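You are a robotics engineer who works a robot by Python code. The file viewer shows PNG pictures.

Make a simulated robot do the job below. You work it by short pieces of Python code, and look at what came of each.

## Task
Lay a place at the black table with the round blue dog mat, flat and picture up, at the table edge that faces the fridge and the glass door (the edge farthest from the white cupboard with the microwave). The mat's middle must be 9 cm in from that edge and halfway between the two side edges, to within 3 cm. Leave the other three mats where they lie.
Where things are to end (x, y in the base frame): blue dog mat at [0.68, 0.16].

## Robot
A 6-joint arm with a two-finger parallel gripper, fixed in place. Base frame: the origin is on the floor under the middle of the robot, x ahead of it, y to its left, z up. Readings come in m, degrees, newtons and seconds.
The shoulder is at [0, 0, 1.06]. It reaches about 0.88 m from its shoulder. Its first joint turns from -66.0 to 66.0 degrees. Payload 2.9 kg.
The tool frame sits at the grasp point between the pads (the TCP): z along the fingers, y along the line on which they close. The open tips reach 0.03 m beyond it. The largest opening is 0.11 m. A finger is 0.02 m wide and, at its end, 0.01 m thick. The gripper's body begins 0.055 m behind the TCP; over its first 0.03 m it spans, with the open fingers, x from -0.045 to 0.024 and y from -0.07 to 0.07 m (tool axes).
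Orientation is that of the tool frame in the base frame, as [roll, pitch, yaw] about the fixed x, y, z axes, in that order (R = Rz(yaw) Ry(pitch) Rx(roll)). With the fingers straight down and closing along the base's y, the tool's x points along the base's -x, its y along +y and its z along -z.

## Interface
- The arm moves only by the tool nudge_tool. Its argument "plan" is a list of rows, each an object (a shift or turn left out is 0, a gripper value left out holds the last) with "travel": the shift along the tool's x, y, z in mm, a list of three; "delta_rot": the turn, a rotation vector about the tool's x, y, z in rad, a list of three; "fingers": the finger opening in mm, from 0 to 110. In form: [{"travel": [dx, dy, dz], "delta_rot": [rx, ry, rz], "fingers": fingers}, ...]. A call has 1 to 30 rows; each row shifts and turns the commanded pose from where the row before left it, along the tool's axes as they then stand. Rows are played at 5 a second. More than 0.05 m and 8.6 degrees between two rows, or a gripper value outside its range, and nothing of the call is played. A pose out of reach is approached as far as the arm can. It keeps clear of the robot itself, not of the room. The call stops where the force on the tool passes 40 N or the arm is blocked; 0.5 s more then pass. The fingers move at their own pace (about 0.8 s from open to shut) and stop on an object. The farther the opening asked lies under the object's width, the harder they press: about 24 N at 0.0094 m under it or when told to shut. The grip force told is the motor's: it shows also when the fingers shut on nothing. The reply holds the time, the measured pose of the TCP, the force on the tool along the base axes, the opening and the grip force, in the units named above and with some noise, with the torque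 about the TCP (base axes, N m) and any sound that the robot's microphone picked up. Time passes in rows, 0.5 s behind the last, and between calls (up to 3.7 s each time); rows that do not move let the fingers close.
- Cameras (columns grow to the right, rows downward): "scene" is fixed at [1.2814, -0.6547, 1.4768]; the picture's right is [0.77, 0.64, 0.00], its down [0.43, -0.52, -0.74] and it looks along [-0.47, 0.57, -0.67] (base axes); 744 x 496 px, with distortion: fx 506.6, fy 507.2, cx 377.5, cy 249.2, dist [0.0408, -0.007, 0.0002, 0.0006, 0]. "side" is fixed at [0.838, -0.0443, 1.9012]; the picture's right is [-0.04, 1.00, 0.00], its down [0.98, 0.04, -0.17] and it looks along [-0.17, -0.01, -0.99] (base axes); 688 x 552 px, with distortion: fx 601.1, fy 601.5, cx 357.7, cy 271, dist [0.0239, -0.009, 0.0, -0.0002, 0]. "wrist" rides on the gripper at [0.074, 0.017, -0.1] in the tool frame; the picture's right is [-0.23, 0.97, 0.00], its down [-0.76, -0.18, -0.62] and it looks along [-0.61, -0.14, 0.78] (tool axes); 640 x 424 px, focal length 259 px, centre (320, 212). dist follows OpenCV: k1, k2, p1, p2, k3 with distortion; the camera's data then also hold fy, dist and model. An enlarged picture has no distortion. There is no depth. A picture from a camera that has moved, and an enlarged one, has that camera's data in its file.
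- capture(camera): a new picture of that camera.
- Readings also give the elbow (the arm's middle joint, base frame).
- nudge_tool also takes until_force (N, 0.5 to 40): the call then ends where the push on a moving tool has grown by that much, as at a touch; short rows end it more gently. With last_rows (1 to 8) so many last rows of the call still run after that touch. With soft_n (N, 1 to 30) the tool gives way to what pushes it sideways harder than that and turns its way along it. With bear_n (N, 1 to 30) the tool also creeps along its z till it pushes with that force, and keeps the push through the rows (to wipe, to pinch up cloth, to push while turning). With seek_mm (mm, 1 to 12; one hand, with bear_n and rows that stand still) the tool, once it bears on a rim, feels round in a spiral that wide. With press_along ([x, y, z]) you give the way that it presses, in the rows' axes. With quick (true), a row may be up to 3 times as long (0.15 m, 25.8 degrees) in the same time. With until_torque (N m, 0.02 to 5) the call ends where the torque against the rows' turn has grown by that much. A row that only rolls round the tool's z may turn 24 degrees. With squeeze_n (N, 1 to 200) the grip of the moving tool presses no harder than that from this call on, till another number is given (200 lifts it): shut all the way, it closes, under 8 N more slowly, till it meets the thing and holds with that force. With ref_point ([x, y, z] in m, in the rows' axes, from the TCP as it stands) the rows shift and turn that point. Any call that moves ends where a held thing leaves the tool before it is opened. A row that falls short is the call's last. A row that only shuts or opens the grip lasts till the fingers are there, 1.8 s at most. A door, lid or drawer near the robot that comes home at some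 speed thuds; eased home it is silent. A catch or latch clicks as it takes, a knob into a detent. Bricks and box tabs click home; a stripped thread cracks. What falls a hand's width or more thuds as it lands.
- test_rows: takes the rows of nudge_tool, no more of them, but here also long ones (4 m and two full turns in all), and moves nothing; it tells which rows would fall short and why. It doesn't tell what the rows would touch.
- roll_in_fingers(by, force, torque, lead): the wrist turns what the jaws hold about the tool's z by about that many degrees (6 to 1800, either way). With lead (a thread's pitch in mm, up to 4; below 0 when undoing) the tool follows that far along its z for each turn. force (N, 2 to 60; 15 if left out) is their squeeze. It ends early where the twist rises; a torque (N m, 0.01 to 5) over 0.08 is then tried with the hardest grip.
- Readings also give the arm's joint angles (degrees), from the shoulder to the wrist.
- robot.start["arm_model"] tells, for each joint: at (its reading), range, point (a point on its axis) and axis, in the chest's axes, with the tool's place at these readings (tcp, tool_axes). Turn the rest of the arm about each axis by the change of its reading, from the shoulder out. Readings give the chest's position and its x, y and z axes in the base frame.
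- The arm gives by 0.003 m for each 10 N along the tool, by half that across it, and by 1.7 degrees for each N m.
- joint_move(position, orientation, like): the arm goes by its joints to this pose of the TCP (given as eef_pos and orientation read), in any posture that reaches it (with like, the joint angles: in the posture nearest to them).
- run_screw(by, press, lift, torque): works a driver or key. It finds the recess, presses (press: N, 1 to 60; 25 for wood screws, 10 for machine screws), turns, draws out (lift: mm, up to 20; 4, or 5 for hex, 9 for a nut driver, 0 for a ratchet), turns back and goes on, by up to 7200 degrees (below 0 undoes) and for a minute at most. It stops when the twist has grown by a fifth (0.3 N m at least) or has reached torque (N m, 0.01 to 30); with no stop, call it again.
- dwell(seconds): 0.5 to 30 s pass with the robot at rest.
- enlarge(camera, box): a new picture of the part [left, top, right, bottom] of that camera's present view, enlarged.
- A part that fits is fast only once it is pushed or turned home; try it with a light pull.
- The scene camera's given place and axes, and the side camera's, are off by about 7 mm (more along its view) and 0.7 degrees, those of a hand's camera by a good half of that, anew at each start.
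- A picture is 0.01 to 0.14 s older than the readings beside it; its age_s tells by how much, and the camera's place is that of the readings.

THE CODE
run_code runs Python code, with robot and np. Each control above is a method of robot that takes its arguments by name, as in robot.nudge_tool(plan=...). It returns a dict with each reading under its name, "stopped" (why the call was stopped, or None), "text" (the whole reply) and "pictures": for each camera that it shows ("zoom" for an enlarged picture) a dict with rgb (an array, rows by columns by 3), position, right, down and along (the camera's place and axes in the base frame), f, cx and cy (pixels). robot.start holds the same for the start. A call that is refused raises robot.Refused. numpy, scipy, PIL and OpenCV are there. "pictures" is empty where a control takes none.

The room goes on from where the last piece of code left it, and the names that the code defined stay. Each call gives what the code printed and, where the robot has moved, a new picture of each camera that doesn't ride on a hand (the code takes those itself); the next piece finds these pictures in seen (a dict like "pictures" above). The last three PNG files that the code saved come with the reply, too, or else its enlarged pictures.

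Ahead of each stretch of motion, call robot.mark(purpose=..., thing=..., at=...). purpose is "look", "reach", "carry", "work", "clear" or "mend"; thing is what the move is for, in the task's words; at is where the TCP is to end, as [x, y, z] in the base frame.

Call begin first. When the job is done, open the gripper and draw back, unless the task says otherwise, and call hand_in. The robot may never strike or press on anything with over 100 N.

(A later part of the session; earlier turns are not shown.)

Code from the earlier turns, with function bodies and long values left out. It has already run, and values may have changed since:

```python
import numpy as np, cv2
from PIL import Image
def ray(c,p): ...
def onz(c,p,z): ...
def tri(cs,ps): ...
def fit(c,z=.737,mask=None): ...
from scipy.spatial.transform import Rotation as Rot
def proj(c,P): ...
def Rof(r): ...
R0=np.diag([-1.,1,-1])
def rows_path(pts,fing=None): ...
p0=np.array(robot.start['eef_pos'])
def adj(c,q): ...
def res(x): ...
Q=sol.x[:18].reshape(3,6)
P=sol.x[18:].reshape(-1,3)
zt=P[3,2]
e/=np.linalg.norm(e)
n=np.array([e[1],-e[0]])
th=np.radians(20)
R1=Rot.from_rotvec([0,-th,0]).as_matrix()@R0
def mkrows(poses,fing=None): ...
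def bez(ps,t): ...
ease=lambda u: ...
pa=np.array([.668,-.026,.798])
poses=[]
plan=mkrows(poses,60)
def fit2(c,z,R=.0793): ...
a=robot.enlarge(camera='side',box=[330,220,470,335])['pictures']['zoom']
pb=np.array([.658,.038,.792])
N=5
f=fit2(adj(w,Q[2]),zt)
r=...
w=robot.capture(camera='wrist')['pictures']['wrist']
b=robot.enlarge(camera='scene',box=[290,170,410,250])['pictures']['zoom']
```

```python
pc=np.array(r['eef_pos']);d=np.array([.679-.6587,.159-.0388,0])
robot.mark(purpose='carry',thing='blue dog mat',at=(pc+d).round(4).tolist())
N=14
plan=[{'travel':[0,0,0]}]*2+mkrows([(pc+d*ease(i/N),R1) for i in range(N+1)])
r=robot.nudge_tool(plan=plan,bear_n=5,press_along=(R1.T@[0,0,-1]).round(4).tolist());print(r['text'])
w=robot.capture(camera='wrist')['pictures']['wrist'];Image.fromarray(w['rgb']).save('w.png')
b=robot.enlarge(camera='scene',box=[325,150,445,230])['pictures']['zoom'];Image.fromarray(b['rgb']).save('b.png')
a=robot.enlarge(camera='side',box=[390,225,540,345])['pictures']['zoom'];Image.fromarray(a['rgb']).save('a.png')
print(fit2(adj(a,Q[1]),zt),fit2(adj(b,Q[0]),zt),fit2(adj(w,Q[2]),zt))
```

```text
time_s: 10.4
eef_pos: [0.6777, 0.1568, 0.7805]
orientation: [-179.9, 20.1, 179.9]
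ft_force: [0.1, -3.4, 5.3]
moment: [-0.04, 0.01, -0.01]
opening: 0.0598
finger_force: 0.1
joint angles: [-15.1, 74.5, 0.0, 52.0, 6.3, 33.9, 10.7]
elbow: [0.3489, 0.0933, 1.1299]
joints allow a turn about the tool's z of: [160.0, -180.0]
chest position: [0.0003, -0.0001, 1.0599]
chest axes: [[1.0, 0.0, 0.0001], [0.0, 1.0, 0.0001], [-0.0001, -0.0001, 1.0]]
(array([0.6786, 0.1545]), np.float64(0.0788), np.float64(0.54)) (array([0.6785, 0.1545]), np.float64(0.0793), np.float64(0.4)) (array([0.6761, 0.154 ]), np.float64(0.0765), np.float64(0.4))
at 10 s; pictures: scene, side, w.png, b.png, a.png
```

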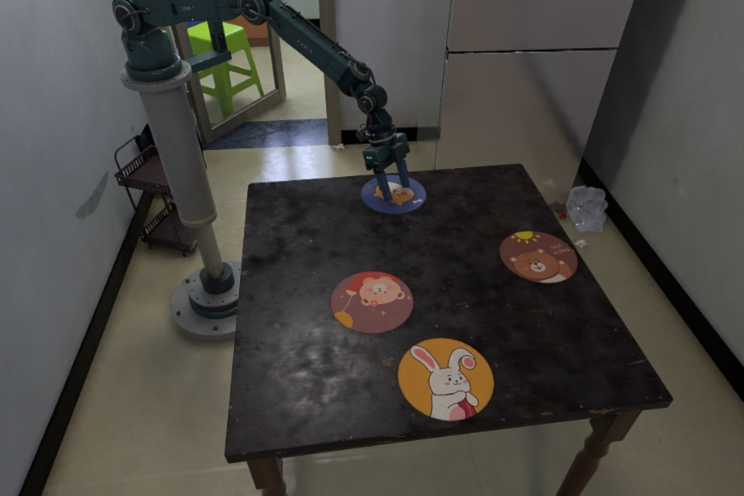

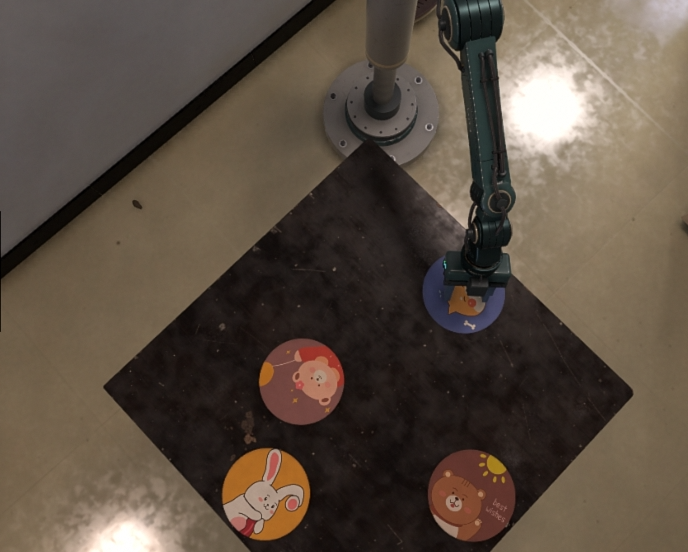

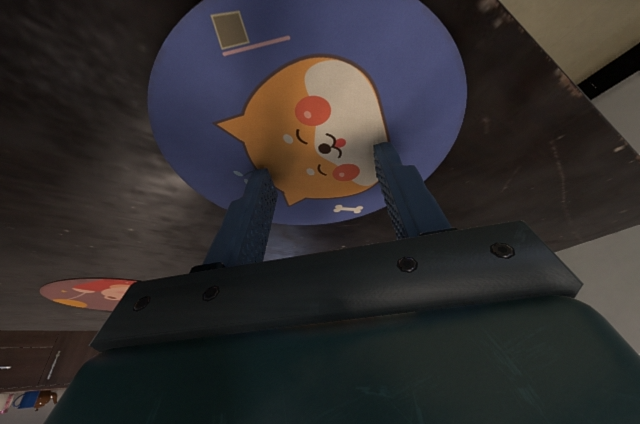

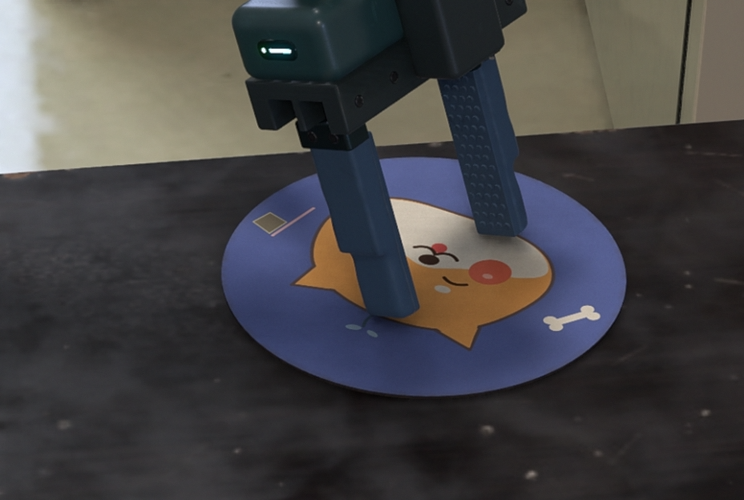

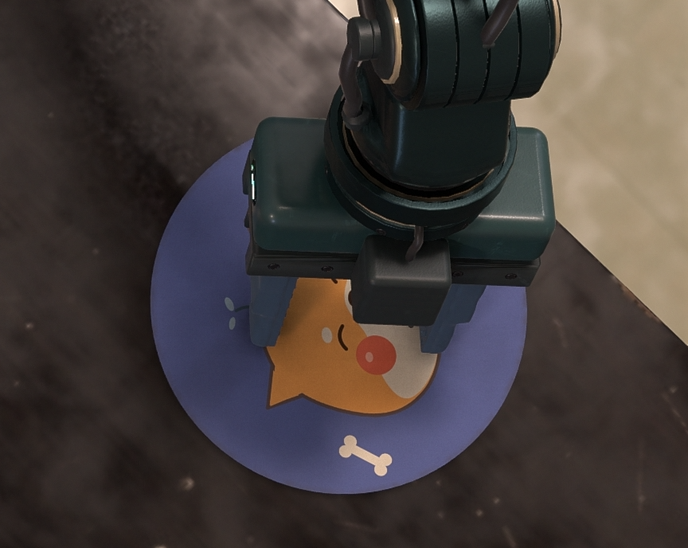

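```python
pd=np.array(r['eef_pos']);pe=np.array([.56,.19,.93])
N=10
plan=mkrows([(bez([pd,pd+[0,0,.06],pd+[-.03,.008,.11],pe],ease(i/N)),R1) for i in range(N+1)])
for q in plan[3:]:q['fingers']=110
robot.mark(purpose='clear',thing='blue dog mat',at=pe.tolist())
r=robot.nudge_tool(plan=plan);print(r['text'])
b=robot.enlarge(camera='scene',box=[325,150,445,230])['pictures']['zoom'];Image.fromarray(b['rgb']).save('b.png')
a=robot.enlarge(camera='side',box=[390,225,540,345])['pictures']['zoom'];Image.fromarray(a['rgb']).save('a.png')
fa=fit2(adj(a,Q[1]),zt);print(fa,fit2(adj(b,Q[0]),zt))
mid=(P[0]+P[1])[:2]/2;print('in from edge',(fa[0]-mid)@n,'off the middle',(fa[0]-mid)@e)
```

```text
time_s: 12.8
eef_pos: [0.5605, 0.19, 0.9269]
orientation: [179.9, 20.2, 179.9]
ft_force: [-0.1, 0.3, 0.0]
moment: [-0.02, 0.01, 0.0]
opening: 0.1101
finger_force: 0.0
joint angles: [-22.2, 44.0, 0.0, 88.3, 8.5, 28.5, 16.9]
elbow: [0.2547, 0.1017, 1.3016]
joints allow a turn about the tool's z of: [150.0, -190.0]
chest position: [0.0004, 0.0, 1.0599]
chest axes: [[1.0, 0.0, 0.0], [0.0, 1.0, 0.0], [0.0, 0.0, 1.0]]
(array([0.6787, 0.1546]), np.float64(0.0789), np.float64(1.0)) (array([0.6786, 0.1546]), np.float64(0.0794), np.float64(1.0))
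in from edge 0.09302989204809628 off the middle -0.0022548081598264646
at 13 s; pictures: scene, side, b.png, a.png
```

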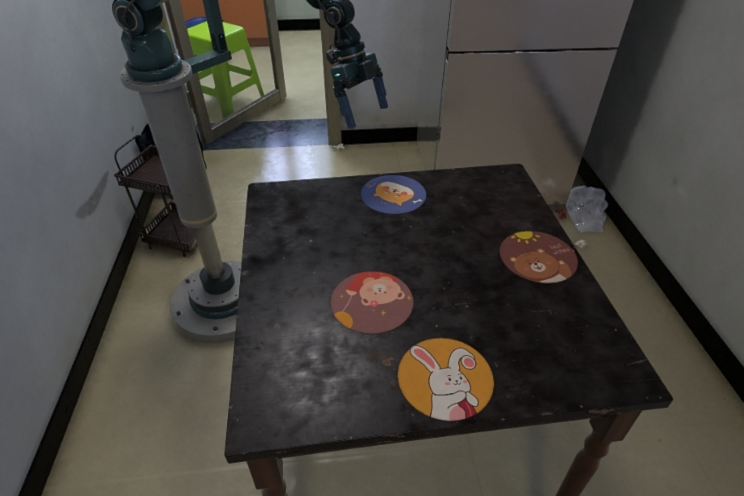

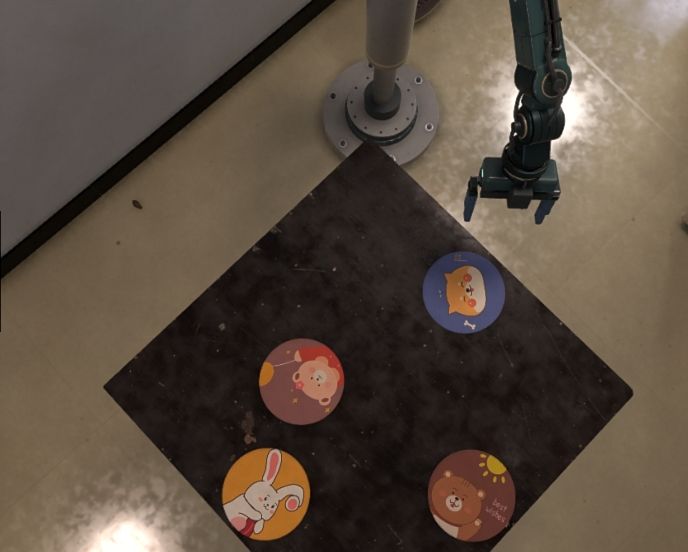

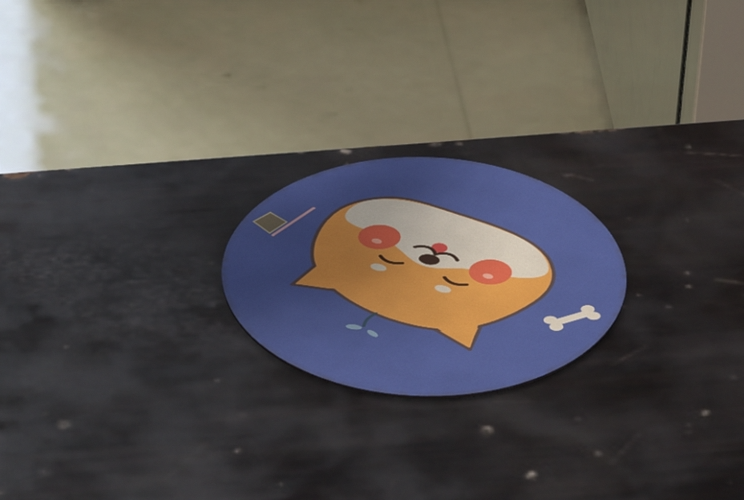

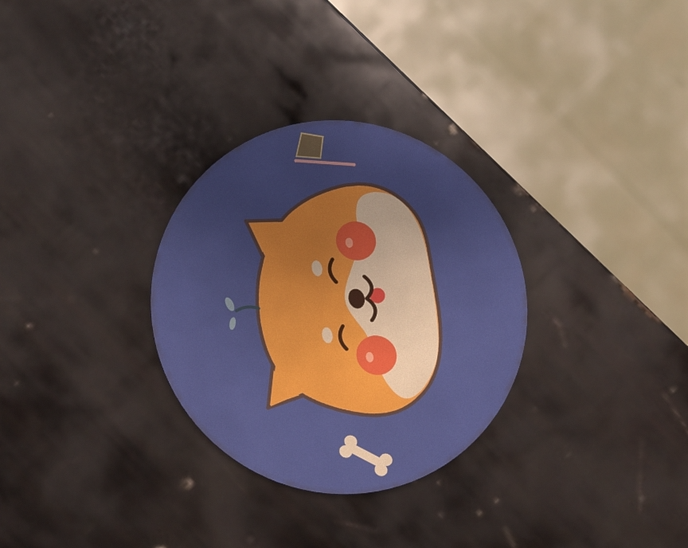

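Request:
hand_in()

```text
Handed in.
```

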